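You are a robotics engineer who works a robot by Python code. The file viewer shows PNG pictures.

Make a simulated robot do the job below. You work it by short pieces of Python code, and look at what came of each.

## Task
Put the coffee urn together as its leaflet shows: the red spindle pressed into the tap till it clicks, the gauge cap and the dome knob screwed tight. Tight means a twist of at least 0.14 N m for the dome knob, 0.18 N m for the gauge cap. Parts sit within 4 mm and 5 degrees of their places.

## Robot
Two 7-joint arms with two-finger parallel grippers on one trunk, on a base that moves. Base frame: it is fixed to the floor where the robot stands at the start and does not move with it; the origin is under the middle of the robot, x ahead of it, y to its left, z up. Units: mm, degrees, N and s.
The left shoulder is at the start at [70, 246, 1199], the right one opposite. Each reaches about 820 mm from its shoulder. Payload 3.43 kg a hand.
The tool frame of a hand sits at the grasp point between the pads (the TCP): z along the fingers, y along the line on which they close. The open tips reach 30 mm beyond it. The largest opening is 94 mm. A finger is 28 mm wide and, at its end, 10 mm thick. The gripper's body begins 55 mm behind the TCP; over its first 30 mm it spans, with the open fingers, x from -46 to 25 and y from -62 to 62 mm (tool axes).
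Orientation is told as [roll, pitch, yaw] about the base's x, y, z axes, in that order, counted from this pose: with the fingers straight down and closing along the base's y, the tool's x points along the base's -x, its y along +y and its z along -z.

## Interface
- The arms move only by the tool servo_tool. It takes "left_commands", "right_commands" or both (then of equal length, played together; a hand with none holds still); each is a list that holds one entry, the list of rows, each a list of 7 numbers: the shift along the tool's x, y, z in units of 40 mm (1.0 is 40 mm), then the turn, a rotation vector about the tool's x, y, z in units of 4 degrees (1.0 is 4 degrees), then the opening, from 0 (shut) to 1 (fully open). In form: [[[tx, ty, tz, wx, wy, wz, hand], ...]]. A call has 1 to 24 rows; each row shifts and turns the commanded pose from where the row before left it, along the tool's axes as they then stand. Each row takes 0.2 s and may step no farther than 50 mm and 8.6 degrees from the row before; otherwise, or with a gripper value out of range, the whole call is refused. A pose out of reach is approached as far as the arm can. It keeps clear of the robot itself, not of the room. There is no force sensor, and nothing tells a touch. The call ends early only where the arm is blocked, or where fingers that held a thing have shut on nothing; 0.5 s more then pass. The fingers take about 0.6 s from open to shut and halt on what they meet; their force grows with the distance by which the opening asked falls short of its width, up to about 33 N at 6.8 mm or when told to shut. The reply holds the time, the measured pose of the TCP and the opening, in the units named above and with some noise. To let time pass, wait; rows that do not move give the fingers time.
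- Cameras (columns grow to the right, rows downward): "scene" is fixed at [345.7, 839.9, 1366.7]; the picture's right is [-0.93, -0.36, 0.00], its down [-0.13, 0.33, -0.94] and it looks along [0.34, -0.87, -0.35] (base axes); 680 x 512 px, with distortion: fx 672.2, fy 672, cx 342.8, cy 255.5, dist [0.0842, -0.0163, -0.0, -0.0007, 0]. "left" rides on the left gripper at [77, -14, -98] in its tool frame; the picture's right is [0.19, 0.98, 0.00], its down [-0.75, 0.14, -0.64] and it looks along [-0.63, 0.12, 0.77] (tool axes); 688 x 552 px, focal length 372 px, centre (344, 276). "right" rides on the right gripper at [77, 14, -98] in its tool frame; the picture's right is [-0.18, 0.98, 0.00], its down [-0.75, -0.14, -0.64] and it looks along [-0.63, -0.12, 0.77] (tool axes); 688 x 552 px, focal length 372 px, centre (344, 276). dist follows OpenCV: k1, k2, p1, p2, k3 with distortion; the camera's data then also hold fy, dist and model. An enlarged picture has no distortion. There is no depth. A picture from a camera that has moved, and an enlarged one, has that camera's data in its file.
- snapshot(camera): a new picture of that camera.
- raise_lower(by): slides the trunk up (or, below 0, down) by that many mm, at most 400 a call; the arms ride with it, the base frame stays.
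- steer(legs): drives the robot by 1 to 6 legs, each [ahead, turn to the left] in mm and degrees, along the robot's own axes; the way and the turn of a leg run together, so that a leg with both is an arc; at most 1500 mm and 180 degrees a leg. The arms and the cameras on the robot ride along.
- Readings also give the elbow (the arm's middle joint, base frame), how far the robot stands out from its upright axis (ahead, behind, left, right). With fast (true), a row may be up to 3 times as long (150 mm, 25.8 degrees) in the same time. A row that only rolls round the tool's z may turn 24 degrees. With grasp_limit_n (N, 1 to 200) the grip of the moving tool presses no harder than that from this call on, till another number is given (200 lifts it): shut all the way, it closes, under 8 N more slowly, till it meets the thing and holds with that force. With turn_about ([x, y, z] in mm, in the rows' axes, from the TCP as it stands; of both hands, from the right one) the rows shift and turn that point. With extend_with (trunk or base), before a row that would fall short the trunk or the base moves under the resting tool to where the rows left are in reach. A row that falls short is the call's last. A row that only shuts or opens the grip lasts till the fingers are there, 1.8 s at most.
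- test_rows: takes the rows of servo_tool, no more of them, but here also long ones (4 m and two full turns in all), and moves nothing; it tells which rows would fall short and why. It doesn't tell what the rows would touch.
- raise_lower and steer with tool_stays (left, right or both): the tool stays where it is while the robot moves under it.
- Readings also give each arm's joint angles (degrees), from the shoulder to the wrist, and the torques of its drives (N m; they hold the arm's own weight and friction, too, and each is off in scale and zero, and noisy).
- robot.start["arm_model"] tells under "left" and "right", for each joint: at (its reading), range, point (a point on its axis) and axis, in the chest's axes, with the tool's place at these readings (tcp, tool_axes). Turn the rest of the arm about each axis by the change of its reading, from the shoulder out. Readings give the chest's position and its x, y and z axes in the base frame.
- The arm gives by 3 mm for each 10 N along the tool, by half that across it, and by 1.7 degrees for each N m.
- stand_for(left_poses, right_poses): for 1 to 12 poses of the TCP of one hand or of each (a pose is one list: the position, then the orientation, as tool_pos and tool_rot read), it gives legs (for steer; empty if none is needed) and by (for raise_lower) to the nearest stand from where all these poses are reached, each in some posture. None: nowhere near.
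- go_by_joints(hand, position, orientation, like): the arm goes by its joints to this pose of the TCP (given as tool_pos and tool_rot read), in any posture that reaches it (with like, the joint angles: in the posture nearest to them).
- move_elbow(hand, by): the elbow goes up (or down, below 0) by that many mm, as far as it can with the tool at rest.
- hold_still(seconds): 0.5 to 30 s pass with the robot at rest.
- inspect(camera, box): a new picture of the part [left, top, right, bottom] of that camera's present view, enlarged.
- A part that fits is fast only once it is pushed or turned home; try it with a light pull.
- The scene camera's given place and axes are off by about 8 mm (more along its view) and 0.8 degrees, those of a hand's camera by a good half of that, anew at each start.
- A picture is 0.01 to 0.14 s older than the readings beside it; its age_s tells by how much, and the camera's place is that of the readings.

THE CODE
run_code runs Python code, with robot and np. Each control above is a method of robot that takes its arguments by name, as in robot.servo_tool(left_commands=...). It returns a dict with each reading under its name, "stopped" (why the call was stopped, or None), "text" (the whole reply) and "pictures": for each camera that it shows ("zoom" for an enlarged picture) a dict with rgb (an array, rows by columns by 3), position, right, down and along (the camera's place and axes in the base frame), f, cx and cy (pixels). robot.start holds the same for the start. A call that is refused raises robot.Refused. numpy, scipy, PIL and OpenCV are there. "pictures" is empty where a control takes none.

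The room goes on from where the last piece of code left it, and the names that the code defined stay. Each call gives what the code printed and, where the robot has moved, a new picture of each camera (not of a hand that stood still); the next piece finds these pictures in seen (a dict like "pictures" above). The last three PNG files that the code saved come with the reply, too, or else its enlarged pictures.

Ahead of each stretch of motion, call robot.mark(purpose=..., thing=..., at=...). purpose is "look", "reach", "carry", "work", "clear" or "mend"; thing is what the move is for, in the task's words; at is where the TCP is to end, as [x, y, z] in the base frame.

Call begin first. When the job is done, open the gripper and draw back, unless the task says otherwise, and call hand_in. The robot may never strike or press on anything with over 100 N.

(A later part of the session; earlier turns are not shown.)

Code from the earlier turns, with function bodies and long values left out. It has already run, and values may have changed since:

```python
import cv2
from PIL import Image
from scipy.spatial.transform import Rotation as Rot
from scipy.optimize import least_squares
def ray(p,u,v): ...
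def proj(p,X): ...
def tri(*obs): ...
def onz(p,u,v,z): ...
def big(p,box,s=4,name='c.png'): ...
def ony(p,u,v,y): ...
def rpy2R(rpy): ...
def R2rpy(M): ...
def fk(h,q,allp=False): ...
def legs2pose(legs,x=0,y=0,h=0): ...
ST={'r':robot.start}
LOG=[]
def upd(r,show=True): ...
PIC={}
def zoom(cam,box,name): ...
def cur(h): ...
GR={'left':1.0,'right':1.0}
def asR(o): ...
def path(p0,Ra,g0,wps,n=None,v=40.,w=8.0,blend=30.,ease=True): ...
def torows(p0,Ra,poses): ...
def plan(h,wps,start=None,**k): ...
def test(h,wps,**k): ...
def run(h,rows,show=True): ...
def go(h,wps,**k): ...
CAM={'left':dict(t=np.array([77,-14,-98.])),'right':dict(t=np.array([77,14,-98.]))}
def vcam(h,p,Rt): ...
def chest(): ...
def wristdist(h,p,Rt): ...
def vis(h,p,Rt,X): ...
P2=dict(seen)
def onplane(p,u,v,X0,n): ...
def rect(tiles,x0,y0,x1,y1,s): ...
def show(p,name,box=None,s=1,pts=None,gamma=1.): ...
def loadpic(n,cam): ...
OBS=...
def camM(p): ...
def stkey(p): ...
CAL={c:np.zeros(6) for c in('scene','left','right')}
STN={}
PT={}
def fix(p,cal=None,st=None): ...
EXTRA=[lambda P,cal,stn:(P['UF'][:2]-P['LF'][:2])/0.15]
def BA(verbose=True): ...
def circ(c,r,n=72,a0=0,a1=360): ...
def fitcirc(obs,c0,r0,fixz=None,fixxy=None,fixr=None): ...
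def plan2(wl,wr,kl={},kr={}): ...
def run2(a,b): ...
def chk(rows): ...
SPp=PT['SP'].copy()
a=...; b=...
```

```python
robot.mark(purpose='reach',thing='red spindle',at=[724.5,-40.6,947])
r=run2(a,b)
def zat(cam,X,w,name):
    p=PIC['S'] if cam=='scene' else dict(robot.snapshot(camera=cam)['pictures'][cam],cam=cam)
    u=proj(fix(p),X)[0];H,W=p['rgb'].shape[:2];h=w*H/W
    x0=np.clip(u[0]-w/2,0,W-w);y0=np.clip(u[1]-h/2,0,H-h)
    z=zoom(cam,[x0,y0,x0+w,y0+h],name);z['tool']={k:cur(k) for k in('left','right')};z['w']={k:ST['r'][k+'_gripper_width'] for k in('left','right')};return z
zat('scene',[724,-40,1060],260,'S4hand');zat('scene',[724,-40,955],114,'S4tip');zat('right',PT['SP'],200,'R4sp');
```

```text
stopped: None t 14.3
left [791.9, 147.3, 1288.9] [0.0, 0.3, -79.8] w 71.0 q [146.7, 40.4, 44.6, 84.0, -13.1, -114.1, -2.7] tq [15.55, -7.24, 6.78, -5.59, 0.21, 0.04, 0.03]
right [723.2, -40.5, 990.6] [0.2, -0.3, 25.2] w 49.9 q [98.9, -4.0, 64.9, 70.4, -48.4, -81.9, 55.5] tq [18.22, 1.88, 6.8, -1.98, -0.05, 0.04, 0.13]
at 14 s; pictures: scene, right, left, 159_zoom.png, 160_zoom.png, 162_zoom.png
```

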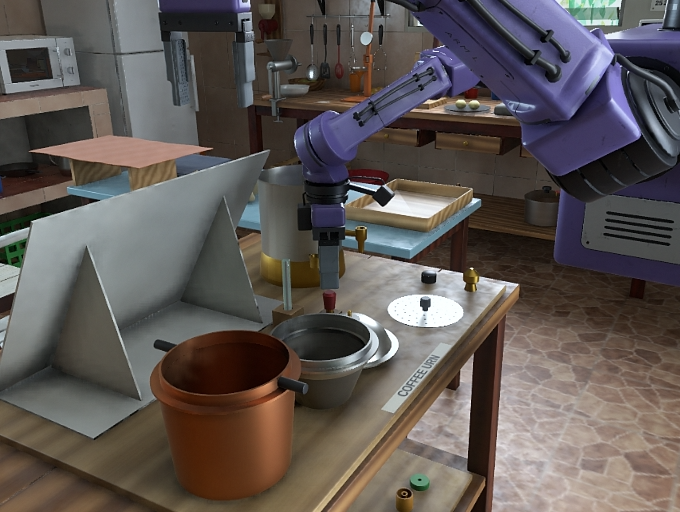

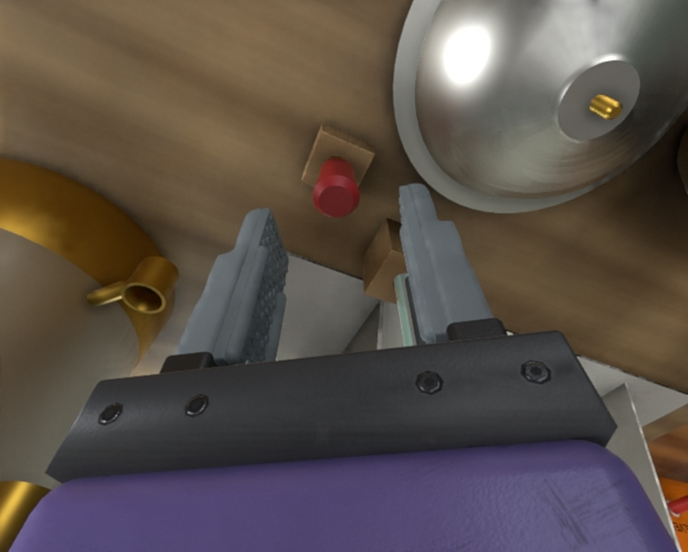

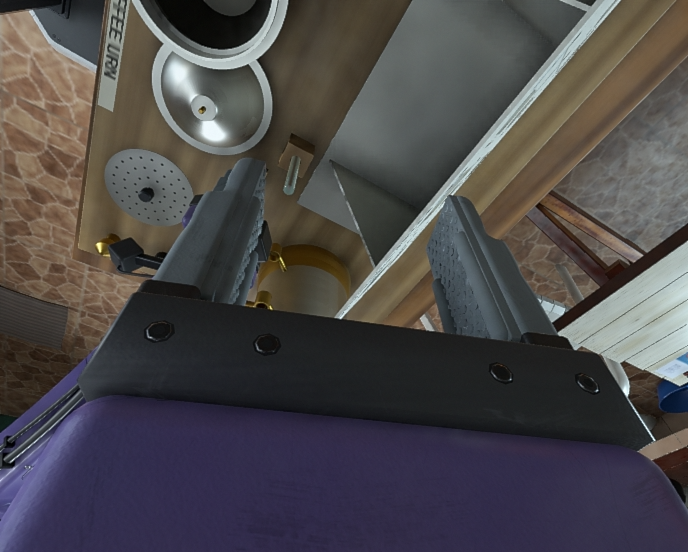

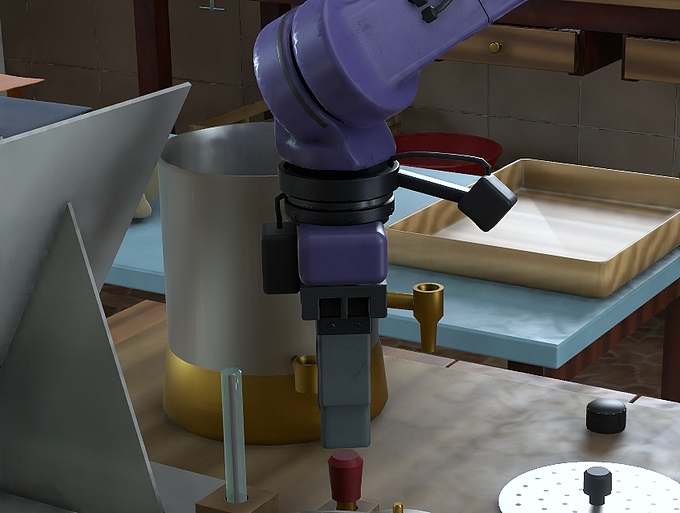

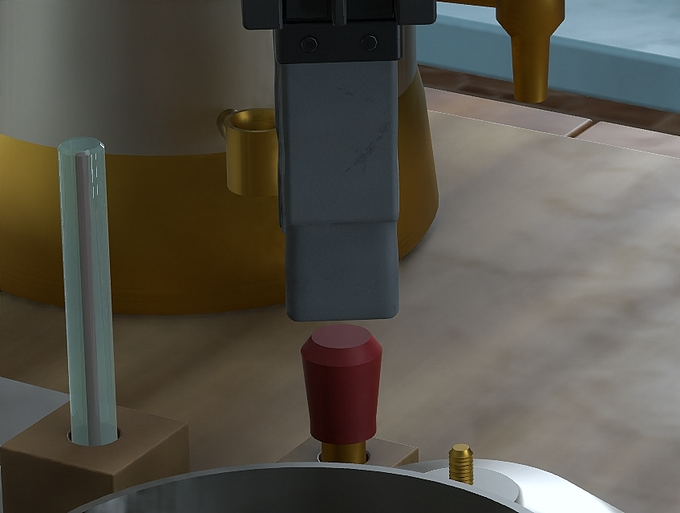

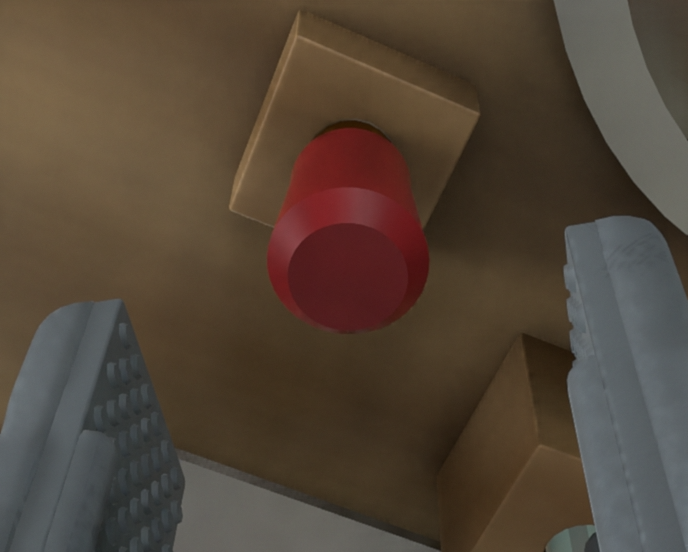

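```python
PIC['L4']=dict(seen['left'],cam='left');PIC['R4']=dict(seen['right'],cam='right')
zat('right',PT['LF'],130,'R4lf');zat('right',PT['ST'],130,'R4st');zat('left',PT['TT']+[0,10,-20],115,'L4tube');zat('left',PT['ST'],130,'L4lid');zat('left',PT['SK']+[0,-40,0],150,'L4sk');zat('scene',cur('left')[0],140,'S4left')
def mont(names,fn,pts=None,gamma=1.):
    ims=[]
    for n in names:
        a=(255*(PIC[n]['rgb']/255.)**gamma).astype(np.uint8);b=np.zeros((552,688,3),np.uint8);b[:a.shape[0],:a.shape[1]]=a
        if pts is not None:
            for u in proj(fix(PIC[n]),pts):
                if np.abs(u).max()<1e4: cv2.circle(b,(int((u[0]-.5)*8),int((u[1]-.5)*8)),12,(0,255,0),-1,cv2.LINE_AA,3)
        ims.append(b)
    Image.fromarray(np.hstack(ims)).save(fn)
def tips(h,w=None):
    p,Rt=cur(h);w=ST['r'][h+'_gripper_width']/2 if w is None else w/2
    return np.array([p+Rt@[x,s*(w+t),30] for x in(-14,14) for s in(-1,1) for t in(0,10)])
allp=np.vstack([list(PT.values()),tips('left'),tips('right')])
mont(['R4lf','R4st'],'a.png',allp);mont(['L4tube','L4lid'],'b.png',allp);mont(['L4sk','S4left'],'c.png',allp)
print(proj(fix(PIC['R4sp']),np.vstack([PT['SP'],tips('right')])),proj(fix(PIC['S4tip']),np.vstack([PT['SP'],tips('right')])))
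```

```text
[[347.5 278.1]
 [174.2 512.6]
 [ 97.3 523.7]
 [575.  454.4]
 [659.  442.2]
 [103.8 318.9]
 [ 18.1 332.9]
 [553.4 245. ]
 [648.1 229.4]] [[341.4 336.1]
 [287.1 207. ]
 [285.8 193.2]
 [294.  279.4]
 [295.4 294.7]
 [389.6 203.5]
 [387.4 189.8]
 [401.  275.7]
 [403.4 290.9]]
at 14 s; pictures: a.png, b.png, c.png
```

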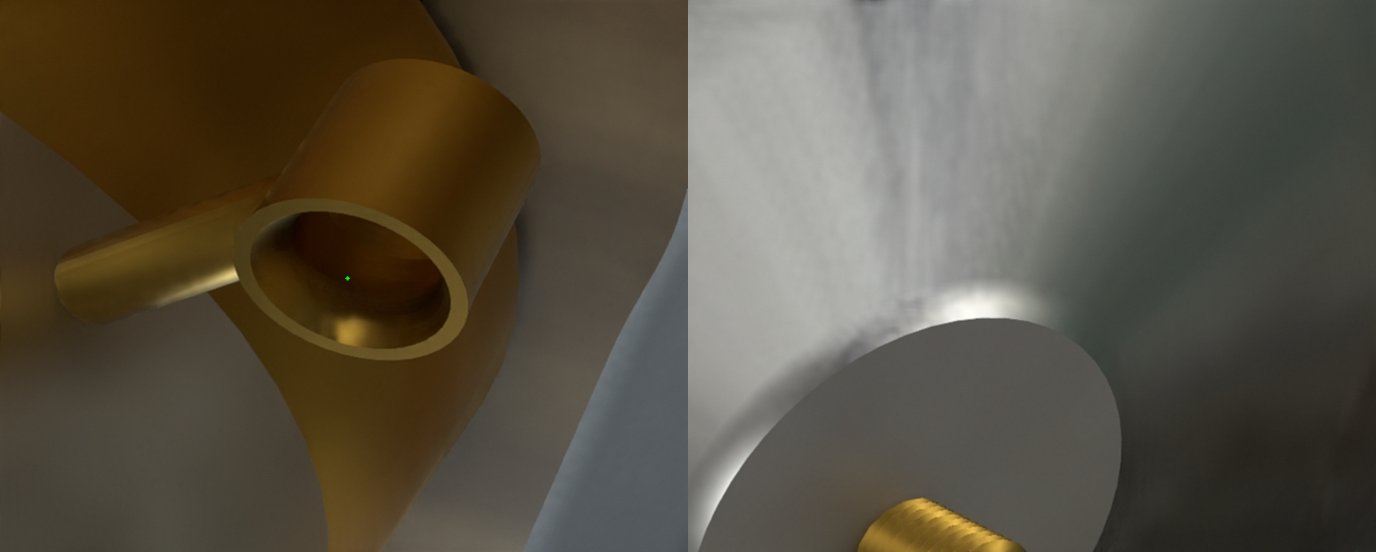

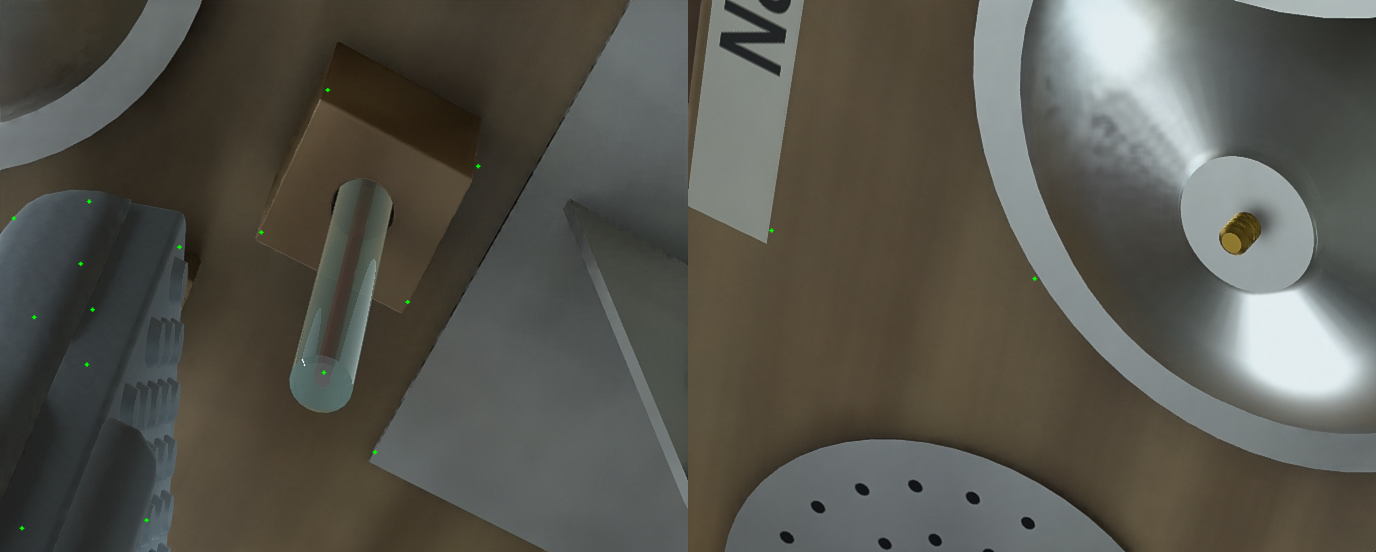

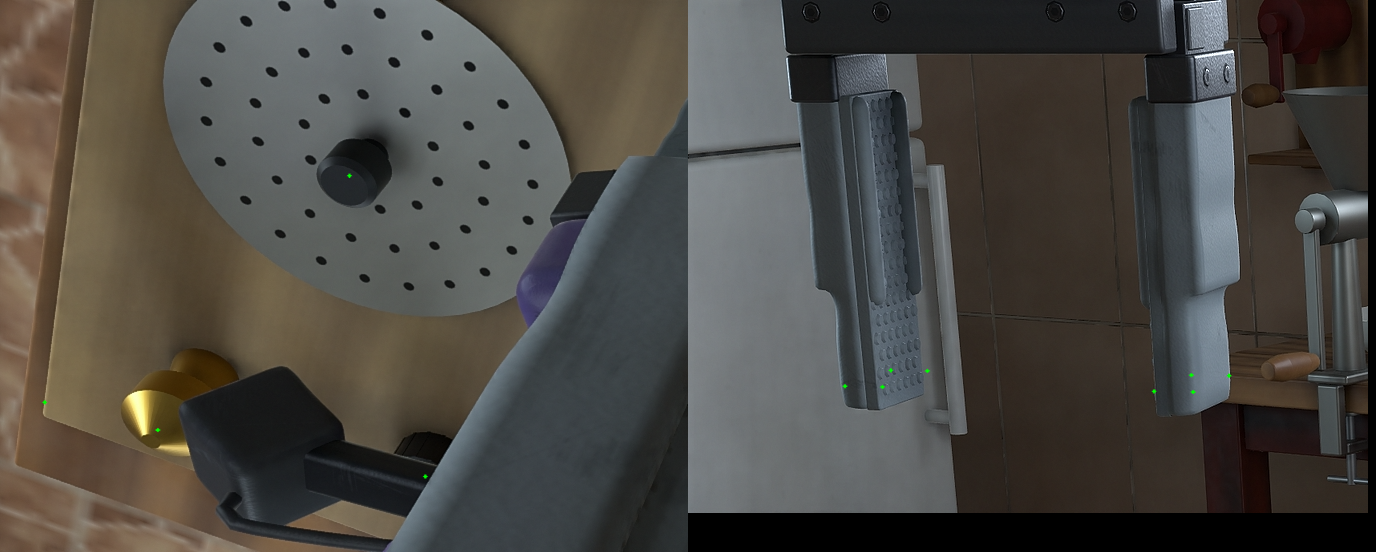

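```python
s0=robot.snapshot(camera='scene')['pictures']['scene']
print(PIC['R4']['position'],PIC['R4']['along']*1000,PIC['L4']['position'],PIC['L4']['along']*1000)
r=upd(robot.hold_still(seconds=0.5))
for c in('right','left'):
    p=robot.snapshot(camera=c)['pictures'][c];print(p['position'],p['along']*1000)
s1=robot.snapshot(camera='scene')['pictures']['scene']
Image.fromarray(np.hstack([cv2.resize(x['rgb'][230:510,140:520],None,fx=1.8,fy=1.8,interpolation=cv2.INTER_CUBIC) for x in(P2['scene'],s1)])).save('a.png')
zoom('right',[545,55,675,159],'R4st');show(PIC['R4st'],'b.png')
```

```text
[ 647.4  -59.3 1088.4] [ 623.4  165.2 -764.3] [ 763.2  220.4 1387.2] [ 228.4 -598.2 -768.1]
stopped: None t 14.8
left [792.0, 147.5, 1288.9] [0.0, 0.3, -79.9] w 71.0 q [146.7, 40.4, 44.6, 84.0, -13.1, -114.2, -2.7] tq [15.56, -7.04, 6.55, -6.05, 0.04, -0.03, 0.0]
right [723.5, -40.5, 990.5] [0.2, -0.3, 25.1] w 49.9 q [98.9, -4.0, 64.9, 70.3, -48.5, -81.8, 55.4] tq [17.33, 1.0, 6.85, -2.42, 0.02, -0.06, 0.09]
[ 647.7  -59.2 1088.2] [ 623.9  165.1 -763.9]
[ 763.3  220.7 1387.2] [ 227.6 -598.6 -768.1]
at 15 s; pictures: scene, a.png, b.png
```

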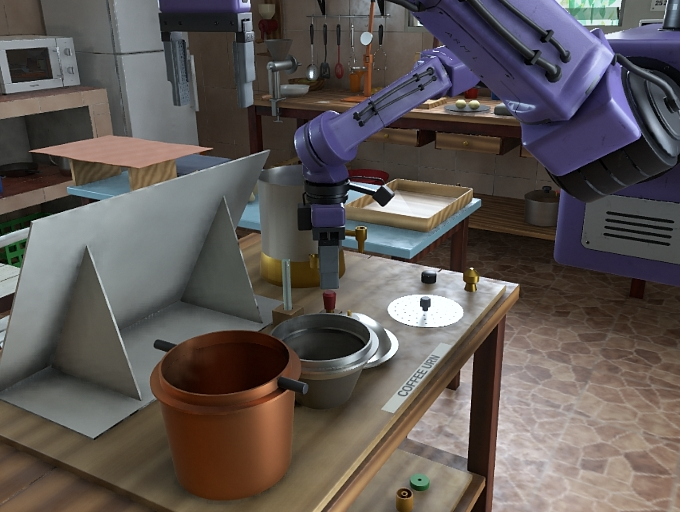

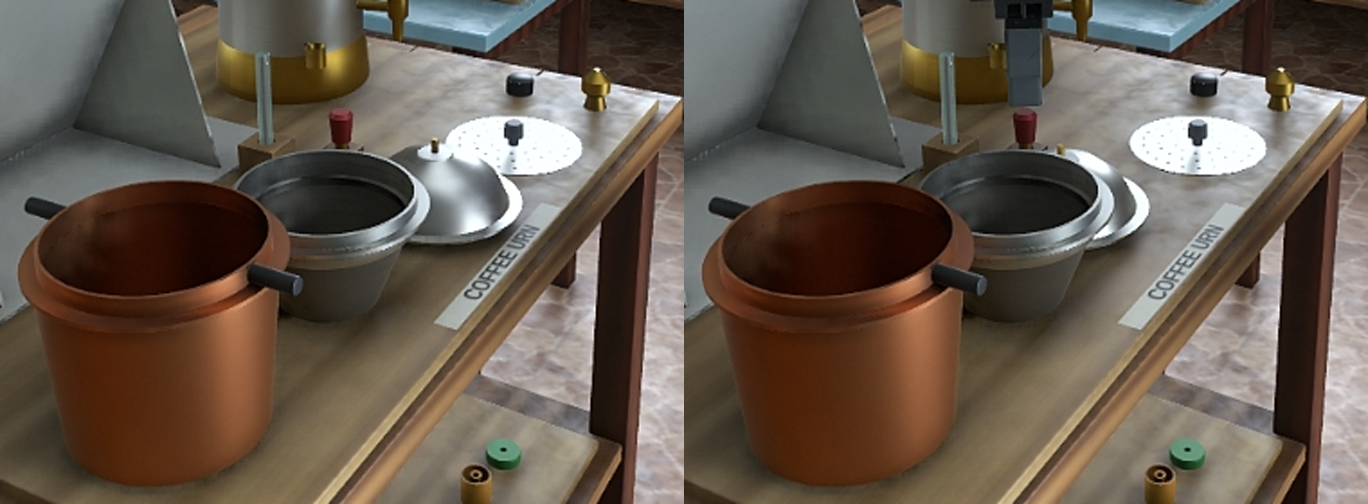

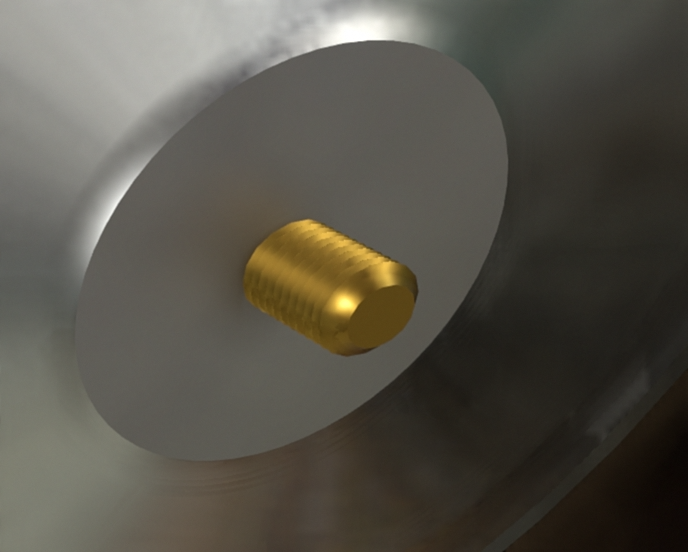

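```python
def add(n,*o): OBS.setdefault(n,[]).extend(o)
add('LF',('R4lf',351,277,2));add('SP',('R4sp',348,277),('S4tip',341,335))
add('TT',('L4tube',321,384));add('bk1',('L4tube',323,99));add('bk2',('L4tube',473,178));add('bk3',('L4tube',403,313));add('bk4',('L4tube',256,240),('R4sp',540,446));add('sc1',('L4tube',370,461))
add('lb1',('L4lid',79,243));add('ST2',('L4lid',543,243),('R4st',381,316),('S4tip',460,447));add('SK',('L4sk',345,184));add('KT',('L4sk',151,440,1.5));add('bc',('L4sk',42,416,1.5))
OBS['sb1']=[('R1fit',480,26),('R4sp',480,113),('S4tip',418,449,2)];OBS['sb2']=[('R1fit',403,42),('R1small',656,405),('R4sp',298,37)]
add('sb3',('R4sp',230,209),('R1fit',392,112),('R1small',644,479))
TOBS=[('R4sp','right',1,-1,121,299),('R4sp','right',1,1,565,227),('R4sp','right',-1,-1,184,490),('S4left','left',1,1,192,409),('S4left','left',-1,1,235,397),('S4left','left',1,-1,469,414),('L4tube','left',1,-1,185,213),
 ('L0a','left',1,-1,470,313),('L2lid','left',1,1,527,0),('L2lid','left',-1,1,414,243),('L0b','left',1,1,443,236),('L0b','left',-1,1,393,341),('R0a','right',1,1,257,94)]
for k in('L0a','L2lid','L0b','R0a'): PIC[k]['w']=dict(left=93.8,right=94.0)
for h,sg in(('left',1),('right',-1)):
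    M=np.array([[sg*.185,.9827,0],[-.7537,sg*.1422,-.6415],[-.6306,sg*.1183,.767]]).T;CAM[h]['R']=Rot.from_matrix(M).as_matrix()
TIP=np.array([13.,.4,29.7])
def toolcam(p,cal=None):
    h=p['cam'];M=CAM[h]['R'];return fix(dict(p,position=CAM[h]['t'],right=M[:,0],down=M[:,1],along=M[:,2]),cal,np.zeros(6))
def tres(P,cal,stn):
    out=[]
    for k,h,sx,sy,u,v in TOBS:
        p=PIC[k];X=np.array([sx*TIP[0],sy*(p['w'][h]/2+TIP[1]),TIP[2]])
        if p['cam']=='scene':
            t,Rt=p['tool'][h];out.append((proj(fix(p,cal['scene'],np.zeros(6)),t+Rt@X)[0]-[u+.5,v+.5])/3.)
        else: out.append((proj(toolcam(p,cal[h]),X)[0]-[u+.5,v+.5])/(p['f']*.45/145))
    return np.ravel(out)
EXTRA.append(tres)
BA();print(tres(PT,CAL,STN).reshape(-1,2).T)
```

```text
scene [ -3.45  -8.35 -32.69  -0.78  -0.49   0.69] +- [1.67 1.71 1.34 0.1  0.1  0.07]
left [-3.79  5.02 -4.12 -0.25  0.01 -0.15] +- [0.3  0.28 0.51 0.06 0.07 0.08]
right [ 1.82 -1.26 -4.14  0.22  0.17 -0.3 ] +- [0.34 0.42 0.58 0.12 0.09 0.1 ]
left [ 490.   140.8 1295.3] [-0.31  0.49 -0.07 -0.12 -0.07 -0.12]
left [ 728.3   13.7 1353.2] [ 0.45 -0.17 -0.04  0.02  0.06  0.03]
left [ 763.2  220.4 1387.2] [ 0.45 -0.36 -0.09  0.1   0.04  0.06]
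left [ 979.3  117.4 1424.3] [ 0.49  0.34 -0.08 -0.04  0.04  0.05]
right [ 275.7 -222.  1337.3] [-0.04 -0.08  0.02  0.02 -0.01 -0.02]
right [ 442.4 -296.  1393.1] [ 0.1   0.19  0.06 -0.03  0.02  0.06]
right [ 647.4  -59.3 1088.4] [-0.28 -0.05 -0.01  0.01 -0.03 -0.04]
right [ 647.7  -59.2 1088.2] [ 0.08 -0.45 -0.25  0.04  0.02 -0.02]
UF [ 781.5 -117.6 1068.4] [0.4 0.4 0.5]
LF [ 781.4 -117.6  965.2] [0.4 0.4 0.6]
TP [ 732.6 -213.4  989.9] [0.6 0.6 0.8]
GC [ 612.7 -245.7  905.7] [0.6 0.5 0.8]
KT [ 533.9 -233.7  930.1] [0.6 0.6 0.8]
SK [ 585.9 -120.6  914.3] [0.5 0.5 0.7]
SP [724.3 -40.4 938.9] [0.4 0.4 0.6]
TT [ 772.4   13.2 1008. ] [0.3 0.3 0.5]
ST [617.2  17.9 955.1] [0.4 0.5 0.7]
H1 [ 590.7  341.2 1015.9] [0.6 0.8 0.7]
bk1 [758.   33.3 925.8] [0.4 0.4 0.6]
bk2 [792.8  28.3 925.9] [0.4 0.4 0.6]
bk3 [787.6  -6.9 926.2] [0.4 0.4 0.7]
bk4 [752.6  -2.1 925.7] [0.4 0.4 0.6]
sb1 [707.5 -26.  914.2] [0.5 0.4 0.8]
sb2 [707.6 -52.6 903.1] [0.6 0.4 1. ]
sc1 [793.3 -63.7 893.7] [0.5 0.5 0.8]
sc2 [865.3 348.2 893.9] [1.  0.9 0.8]
pc1 [ 833.4  -69.  1156.8] [0.4 0.4 0.5]
pc2 [ 833.6  -72.7 1153.7] [0.4 0.4 0.5]
lb1 [535.8 -22.4 890.7] [0.5 0.5 0.7]
bc [ 477.3 -274.7  890. ] [0.8 0.8 0.9]
ST2 [657.3  43.9 955.7] [0.4 0.4 0.6]
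sb3 [736.  -57.2 904.5] [0.6 0.4 1. ]
[('GC', 'R1small', [-0.1, 2.0]), ('KT', 'R0a', [0.8, -3.2]), ('bk3', 'R1fit', [-2.1, -0.8]), ('bk4', 'R1fit', [1.8, 0.2]), ('sb1', 'R1fit', [8.7, 0.1]), ('sb1', 'S4tip', [-36.8, 0.5]), ('ST2', 'L4lid', [4.0, -0.7]), ('ST2', 'S4tip', [1.9, -1.2])]
[[ 0.3 -0.3 -0.   0.6  0.2 -0.3 -0.4 -0.5 -0.7 -0.1 -1.3  0.1  0.4]
 [ 1.1  1.  -2.4 -0.1 -1.3 -0.2  1.1  0.4  0.  -1.4  0.2 -1.7  0.4]]
at 15 s; pictures: none, as the robot has not moved
```

```python
OBS.pop('sb1');PT.pop('sb1');BA(False)
SPp=PT['SP'].copy()
def onaxis(k,u,v,xy):
    "closest point of the ray to a vertical axis: returns (signed distance, z)"
    o,d=ray(fix(PIC[k]),u+.5,v+.5);t=(np.array(xy)[:2]-o[:2])@d[:2]/(d[:2]@d[:2]);X=o+t*d;e=X[:2]-np.array(xy)[:2]
    return round(float(e[0]*d[1]-e[1]*d[0])/np.linalg.norm(d[:2]),2),round(float(X[2]),2)
for nm,u,v in(('shoulderL',301,351),('shoulderR',383,351),('botL',311,430),('botR',376,429),('stemL',323,450),('stemR',366,450)): print(nm,onaxis('S4tip',u,v,SPp))
for nm,u,v in(('outL',468,247),('outR',528,247),('inL',476,247),('inR',520,247),('bot',470,300)): print('tap',nm,onaxis('S_fit',u,v,PT['TP']))
for nm,u,v in(('outL',227,92),('outR',285,92),('inL',232,92),('inR',279,92),('bot',229,152)): print('UF',nm,onaxis('S_fit',u,v,PT['UF']))
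print('UF in',fitcirc({'L1fit':[(198,300),(308,330),(240,256),(266,373)]},PT['UF'],7,fixz=PT['UF'][2]),'UF bore bottom',fitcirc({'L1fit':[(258,275),(265,303),(285,325),(303,333)]},PT['UF']-[0,0,18],7,fixxy=PT['UF'][:2]))
print('LF floor',fitcirc({'L1fit':[(444,180),(505,200),(465,151),(487,228)]},PT['LF']-[0,0,12],7,fixxy=PT['LF'][:2]))
print('tube',onaxis('S4tip',58,147,PT['TT']),onaxis('S4tip',105,147,PT['TT']),onaxis('S4tip',71,435,PT['TT']),onaxis('S4tip',117,435,PT['TT']),np.mean([PT['bk%d'%i] for i in(1,2,3,4)],0))
print('cap',[onaxis('S_small',u,v,PT['GC']) for u,v in((156,125),(255,125),(155,168),(253,168))])
print('knob',[onaxis('S_small',u,v,PT['KT']) for u,v in((425,120),(528,122),(424,160),(527,163),(431,218),(511,221))])
print('spr',[onaxis('S_small',u,v,PT['SK']) for u,v in((149,286),(220,286),(148,325),(218,325),(163,352),(201,352))])
print('stud',[onaxis('S_lid',u,v,PT['ST']) for u,v in((275,144),(300,144),(275,183),(300,183),(229,184),(347,184))])
```

```text
scene [ -3.02  -8.65 -32.53  -0.79  -0.51   0.66] +- [1.66 1.71 1.34 0.1  0.1  0.07]
left [-3.83  5.   -4.09 -0.25  0.02 -0.18] +- [0.3  0.28 0.5  0.06 0.07 0.08]
right [ 1.88 -1.4  -4.13  0.16  0.15 -0.3 ] +- [0.34 0.41 0.59 0.12 0.09 0.1 ]
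UF [ 781.6 -117.6 1068.4] [0.4 0.4 0.5]
LF [ 781.5 -117.6  965.2] [0.4 0.4 0.6]
TP [ 732.8 -213.5  989.9] [0.6 0.6 0.8]
GC [ 612.9 -246.   905.7] [0.6 0.5 0.8]
KT [ 534.1 -234.   930.1] [0.6 0.6 0.8]
SK [ 586.  -120.8  914.2] [0.5 0.5 0.7]
SP [724.4 -40.4 939. ] [0.4 0.4 0.6]
TT [ 772.5   13.1 1008.1] [0.3 0.3 0.5]
ST [617.2  17.8 955.2] [0.4 0.5 0.7]
H1 [ 590.6  341.  1016. ] [0.6 0.8 0.7]
ST2 [657.3  43.7 955.8] [0.4 0.4 0.6]
[('GC', 'R1small', [-0.0, 1.9]), ('KT', 'R0a', [0.7, -3.2]), ('bk4', 'R1fit', [2.8, 0.2]), ('ST2', 'L4lid', [3.9, -0.7]), ('ST2', 'S4tip', [1.9, -1.3])]
shoulderL (np.float64(-10.92), 934.8)
shoulderR (np.float64(11.17), 934.21)
botL (np.float64(-8.8), 911.15)
botR (np.float64(8.86), 910.96)
stemL (np.float64(-5.68), 905.01)
stemR (np.float64(6.02), 904.69)
tap outL (np.float64(-10.91), 989.68)
tap outR (np.float64(10.2), 989.56)
tap inL (np.float64(-8.09), 989.65)
tap inR (np.float64(7.39), 989.56)
tap bot (np.float64(-10.34), 969.84)
UF outL (np.float64(-9.21), 1068.78)
UF outR (np.float64(9.58), 1068.24)
UF inL (np.float64(-7.59), 1068.72)
UF inR (np.float64(7.64), 1068.29)
UF bot (np.float64(-9.23), 1048.43)
UF in (array([ 781.8, -117.7, 1068.4]), 7.35, 0.37) UF bore bottom (array([ 781.6, -117.6, 1050.1]), -6.06, 0.67)
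LF floor (array([ 781.5, -117.6,  958.4]), 5.82, 2.15)
tube (np.float64(-5.95), 1007.75) (np.float64(6.0), 1007.13) (np.float64(-6.36), 926.3) (np.float64(5.68), 925.56) [772.8  13.1 925.9]
cap [(np.float64(-14.03), 902.21), (np.float64(13.96), 903.39), (np.float64(-13.94), 888.82), (np.float64(13.88), 890.03)]
knob [(np.float64(-13.72), 919.29), (np.float64(14.1), 920.63), (np.float64(-13.39), 907.29), (np.float64(14.55), 908.4), (np.float64(-10.59), 889.89), (np.float64(11.23), 890.62)]
spr [(np.float64(-9.17), 911.17), (np.float64(8.96), 912.0), (np.float64(-9.12), 900.05), (np.float64(8.82), 900.9), (np.float64(-5.04), 892.48), (np.float64(4.72), 892.95)]
stud [(np.float64(-2.72), 953.73), (np.float64(3.2), 953.81), (np.float64(-2.66), 943.44), (np.float64(3.29), 943.52), (np.float64(-13.61), 943.12), (np.float64(14.45), 943.53)]
at 15 s; pictures: none, as the robot has not moved
```

```python
def grip(w): return [[0,0,0,0,0,0,w/94.]]
robot.mark(purpose='reach',thing='red spindle',at=[724.4,-40.4,952.5])
rows=plan('right',[([724.4,-40.4,952.5],[0,0,25],36)],v=15)+grip(0)
r=run('right',rows)
zat('scene',[724,-40,945],114,'S5tip');zat('right',PT['SP'],200,'R5sp');
```

```text
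right 5 rows; stopped: None t 16.4 [724.7, -40.4, 952.5] [-0.2, 0.5, 25.1] w 20.2 
  q [94.5, -5.9, 63.3, 66.8, -51.4, -80.0, 54.2] tq [17.53, 0.85, 6.42, -1.71, 0.0, -0.05, 0.08]
at 16 s; pictures: scene, right, 183_zoom.png, 185_zoom.png
```

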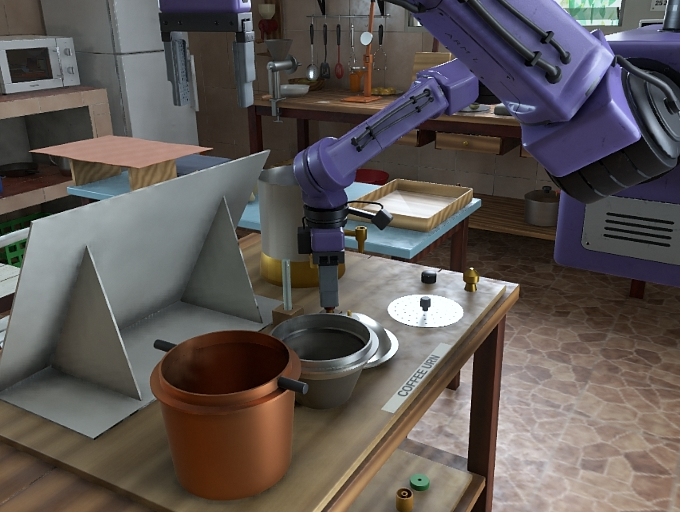

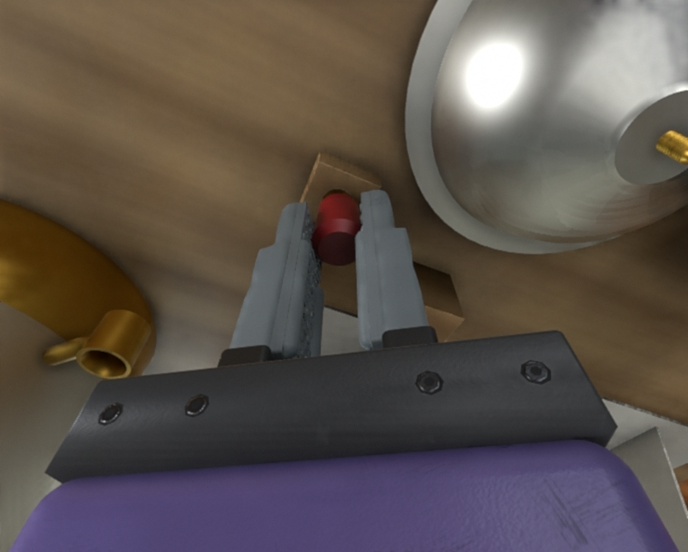

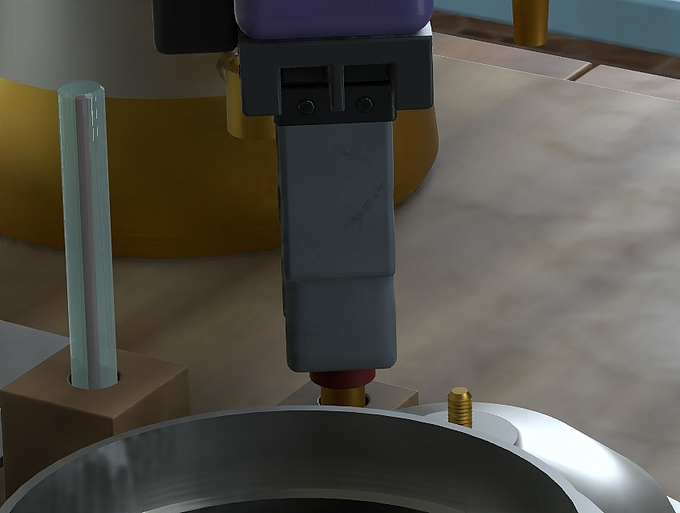

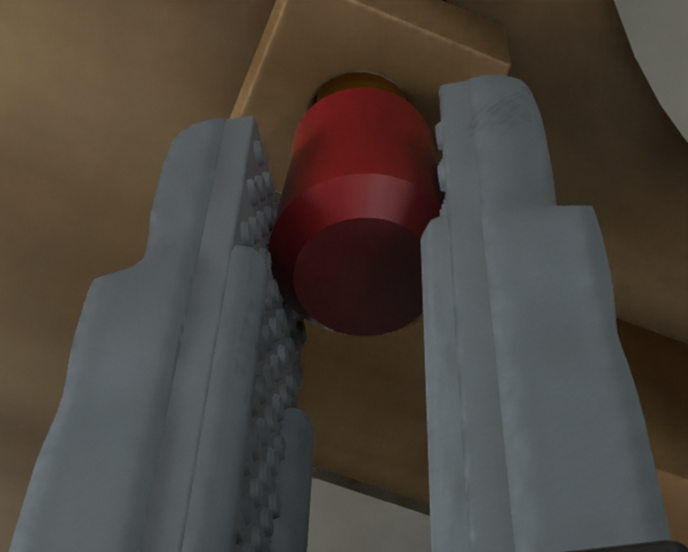

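```python
TPp=PT['TP'].copy()
robot.mark(purpose='carry',thing='red spindle',at=[TPp[0],TPp[1],1058])
r=go('right',[([724.7,-40.4,985],[0,0,25],None,18),([716,-50,1070],[0,0,22]),([722,-170,1088],[0,0,12]),([TPp[0],TPp[1],1082],[0,0,10],None,30),([TPp[0],TPp[1],1058],[0,0,10],None,15)],blend=30)
zat('scene',TPp+[0,0,15],80,'S6');zat('right',TPp+[0,0,15],150,'R6');
```

```text
right 12 rows; stopped: None t 19.3 [733.2, -212.9, 1056.6] [0.2, -0.3, 10.0] w 20.2 
  q [109.2, 22.7, 63.4, 86.1, -45.1, -86.7, 59.7] tq [18.06, 0.48, 7.49, -2.38, -0.05, 0.04, 0.06]
at 19 s; pictures: scene, right, 188_zoom.png, 190_zoom.png
```

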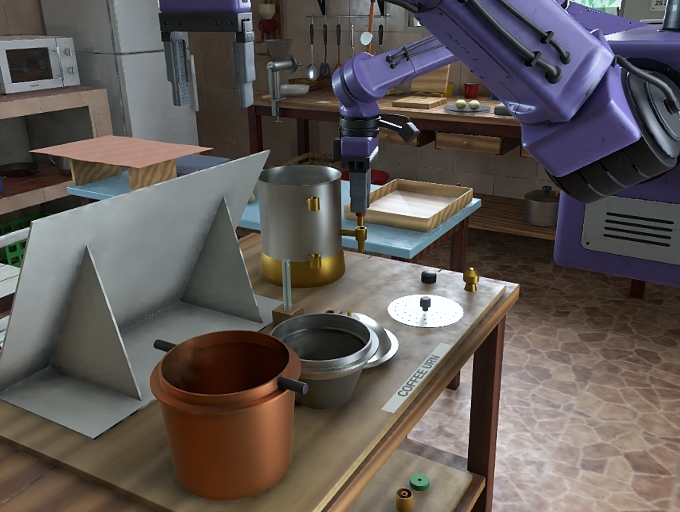

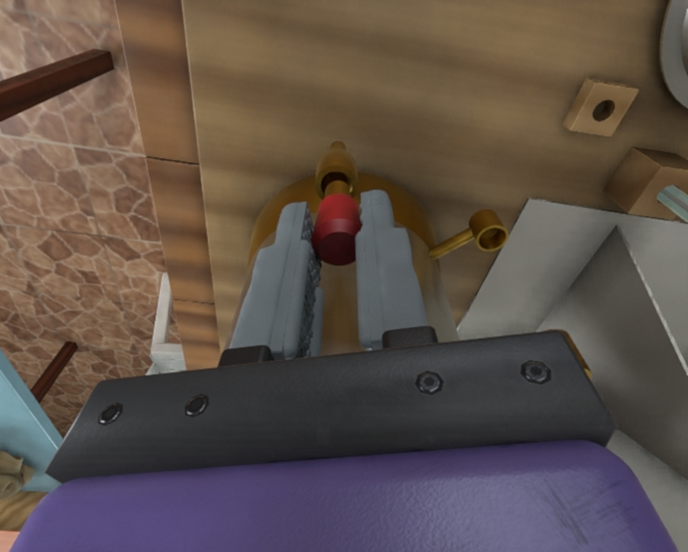

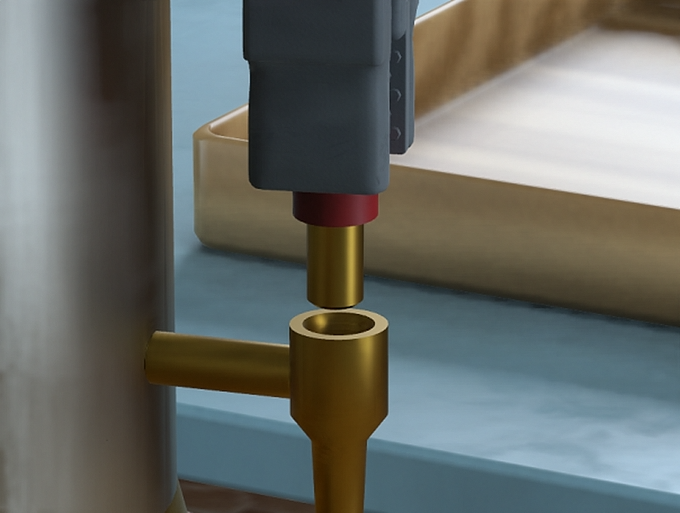

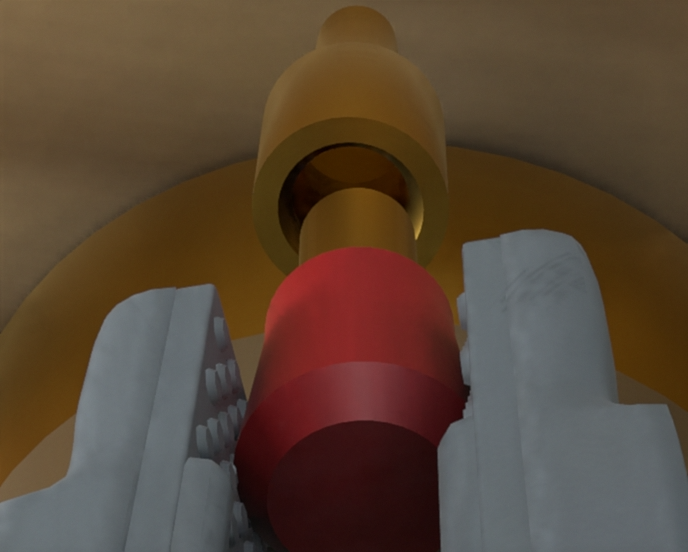

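```python
np.set_printoptions(precision=2, suppress=True, linewidth=160)
t=fitcirc({'S6':[(289,324),(388,324),(338,339)],'R6':[(252,210),(447,203),(349,117),(287,138),(415,142)]},TPp,10.5)
s=fitcirc({'S6':[(307,298),(363.5,298),(335,307)],'R6':[(298.5,243),(415.5,241),(356,187),(315,203),(398,202)]},TPp+[0,0,6],5.9)
b=fitcirc({'S6':[(293,214),(378,214),(335,226.5)],'R6':[(360,247),(298,267),(425,272),(268,320),(452,318)]},TPp+[0,0,25],9)
print(t,s,b,t[0]-s[0],sep='\n')
```

```text
(array([ 732.97, -213.33,  990.11]), 10.43, 0.57)
(array([ 733.41, -212.47,  996.04]), 6.09, 0.39)
(array([ 733.09, -211.96, 1014.95]), 8.87, 0.52)
[-0.44 -0.87 -5.93]
at 19 s; pictures: none, as the robot has not moved
```

```python
p,Rt=cur('right');q=p+[-0.4,-0.95,0]
robot.mark(purpose='work',thing='red spindle',at=(q+[0,0,-25]).tolist())
poses=[(q+[0,0,-dz],Rt,0) for dz in(2.5,5,8,12,16,19,22,24.5)]
r=run('right',torows(p,Rt,poses));print(poses[-1][0])
zat('scene',TPp+[0,0,15],80,'S7');zat('right',TPp+[0,0,15],150,'R7');
```

```text
right 8 rows; stopped: None t 21.1 [732.0, -213.3, 1033.9] [0.2, -0.4, 10.1] w 20.2 
  q [107.4, 22.6, 61.9, 86.4, -47.8, -83.3, 58.7] tq [17.04, 0.3, 6.15, -2.02, 0.27, -0.46, 0.08]
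[ 732.8  -213.85 1032.1 ]
at 21 s; pictures: scene, right, 193_zoom.png, 195_zoom.png
```

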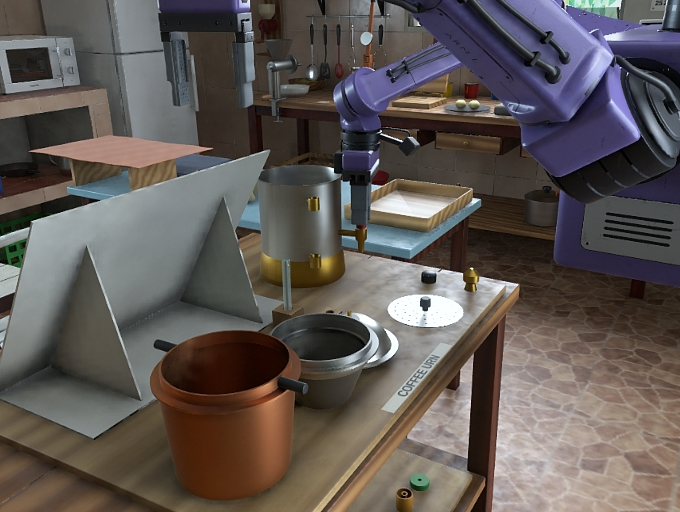

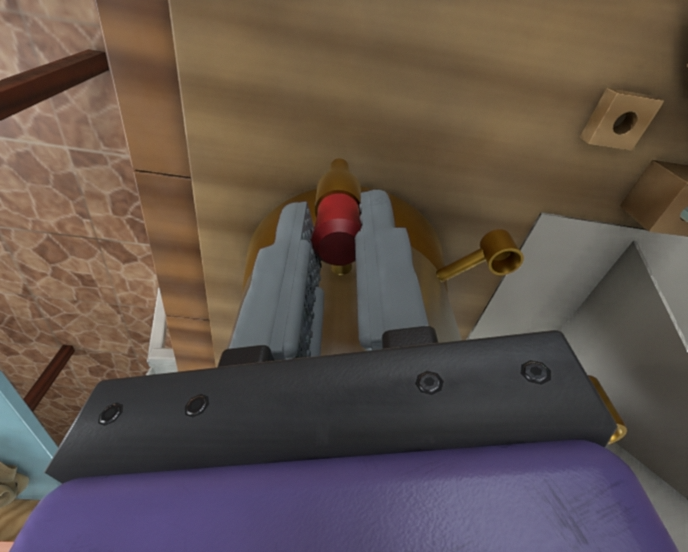

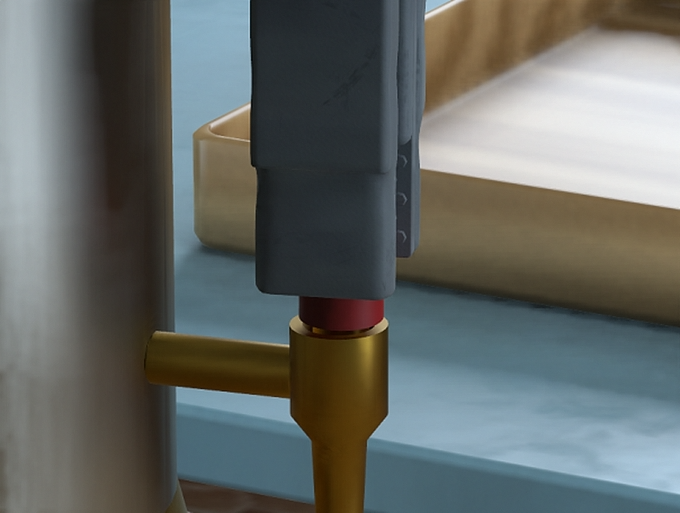

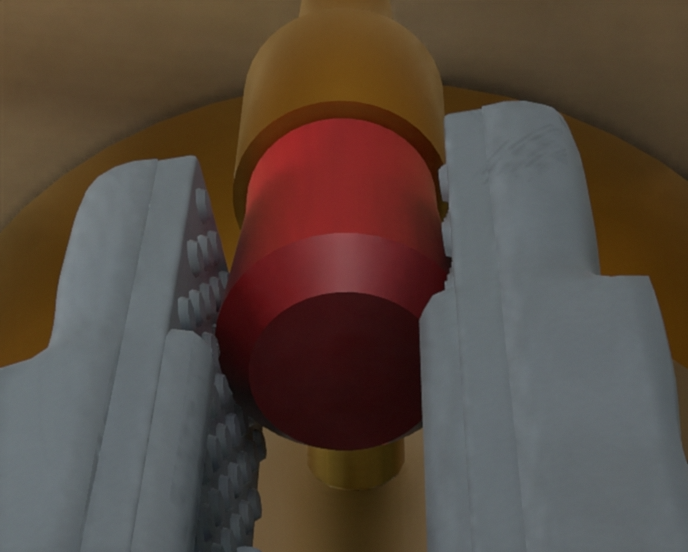

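```python
p,Rt=cur('right');q=p+[0.5,0,0]
poses=[(q+[0,0,-dz],Rt,0) for dz in(1.5,3,4.5)]
r=run('right',torows(p,Rt,poses));print(poses[-1][0])
zat('scene',TPp+[0,0,15],80,'S8');zat('right',TPp+[0,0,15],150,'R8');
```

```text
right 3 rows; stopped: None t 22.1 [732.2, -213.9, 1033.1] [0.5, -0.6, 10.0] w 20.2 
  q [107.1, 22.5, 61.9, 86.0, -47.8, -83.0, 58.4] tq [12.86, -0.66, 4.43, -0.32, 0.52, -0.56, 0.05]
[ 732.5 -213.3 1029.4]
at 22 s; pictures: scene, 198_zoom.png, 200_zoom.png
```

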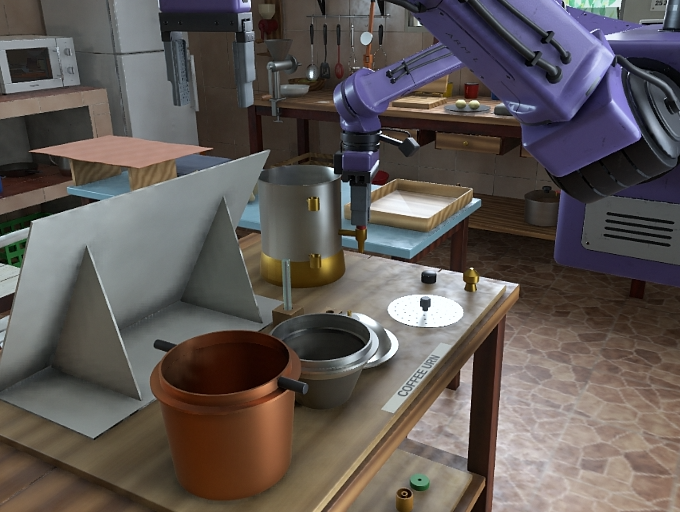

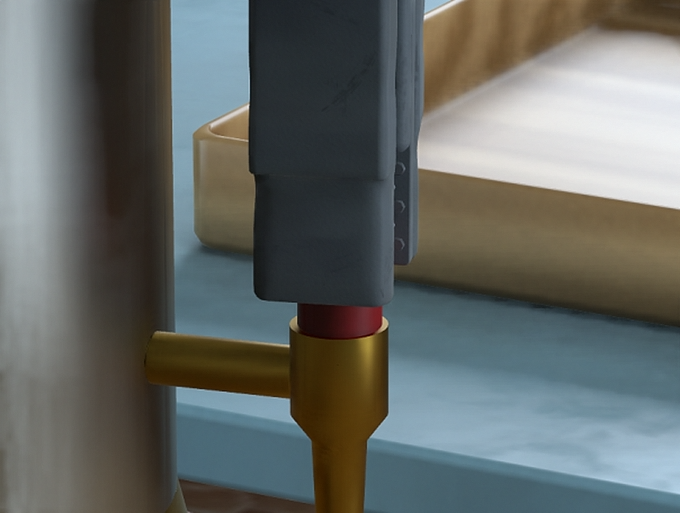

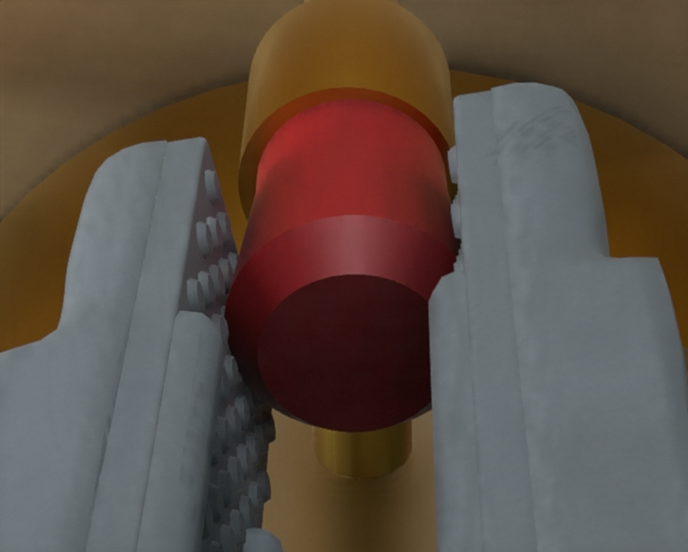

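```python
def jac(h,q):
    X0,A0=fk(h,q);J=np.zeros((6,7))
    for i in range(7):
        q2=np.array(q,float);q2[i]+=.01;X,A=fk(h,q2);J[:3,i]=(X-X0)/1000/np.radians(.01);J[3:,i]=Rot.from_matrix(A@A0.T).as_rotvec()/np.radians(.01)
    c,A=chest();return np.vstack([A@J[:3],A@J[3:]])
def wrench(h,base,r=None):
    r=r or ST['r'];J=jac(h,r[h+'_joint angles']);d=np.array(r[h+'_joint torques'])-np.array(base[h+'_joint torques']);W=1/np.array([.6,.6,.3,.3,.1,.1,.06])
    A=np.vstack([J.T*W[:,None],np.diag([0,0,0,5,5,1])]);return np.linalg.lstsq(A,np.r_[d*W,np.zeros(6)],rcond=None)[0]
free=LOG[-3];print(wrench('right',free,LOG[-2]),wrench('right',free))
def dz(h,steps,g=None): return [[0,0,s/40.,0,0,0,GR[h] if g is None else g/94.] for s in steps]
r=run('right',dz('right',[1,1]));print(wrench('right',free));zat('scene',TPp+[0,0,15],80,'S9')
r=run('right',dz('right',[-3,-3,-1.5]));print(wrench('right',free));zat('scene',TPp+[0,0,15],80,'S10');
```

```text
[-3.01 -1.83 -0.84  0.02  0.14 -0.03] [-5.11 -0.63 -7.24 -0.1   0.1   0.02]
right 2 rows; stopped: None t 22.8 [732.2, -213.8, 1033.1] [0.5, -0.6, 10.0] w 20.2 
  q [106.2, 22.8, 63.0, 85.9, -48.5, -83.8, 58.9] tq [12.14, 0.06, 4.12, -0.22, 0.08, -0.28, 0.11]
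[-3.15 -0.03 -9.95 -0.17 -0.13 -0.03]
right 3 rows; stopped: None t 23.7 [732.3, -213.8, 1033.1] [0.3, -0.4, 10.0] w 20.2 
  q [106.6, 22.9, 62.8, 86.3, -48.4, -83.8, 59.2] tq [20.3, -0.24, 8.32, -1.74, 0.22, -0.23, 0.11]
[-3.41  0.04  4.54 -0.16 -0.07 -0.04]
at 24 s; pictures: scene, 203_zoom.png, 205_zoom.png
```

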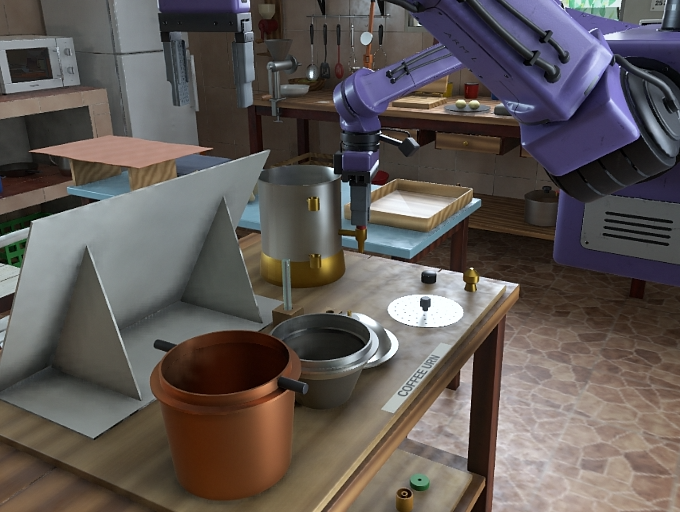

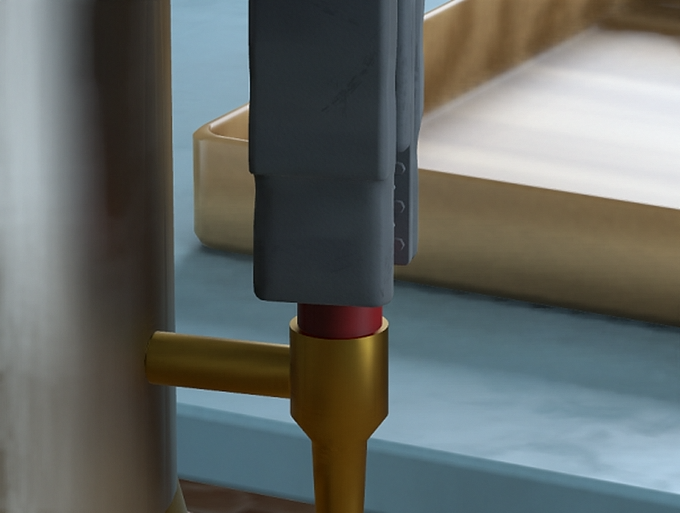

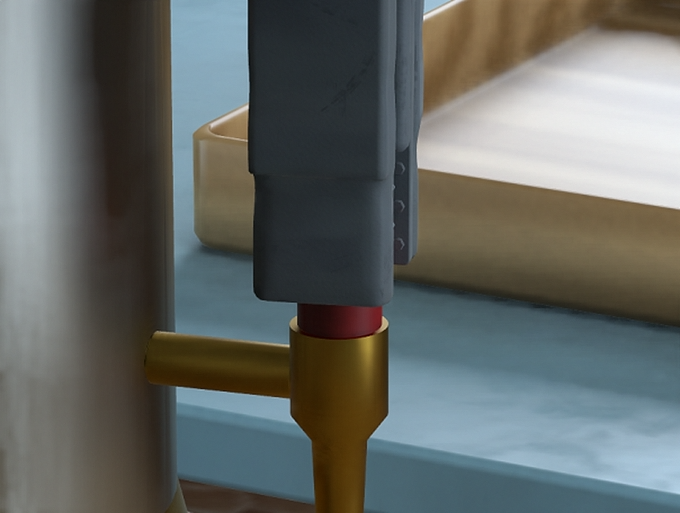

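```python
r=run('right',dz('right',[-1.6]));print(wrench('right',free));zat('scene',TPp+[0,0,15],80,'S11');
```

```text
right 1 rows; stopped: None t 24.2 [732.7, -214.3, 1033.1] [0.6, -0.2, 10.0] w 20.2 
  q [106.5, 23.0, 62.9, 86.2, -48.0, -83.9, 58.8] tq [22.87, 0.55, 9.18, -2.4, -0.07, -0.55, 0.12]
[-3.81 -1.75  9.2  -0.24 -0.14 -0.04]
at 24 s; pictures: scene, 208_zoom.png
```

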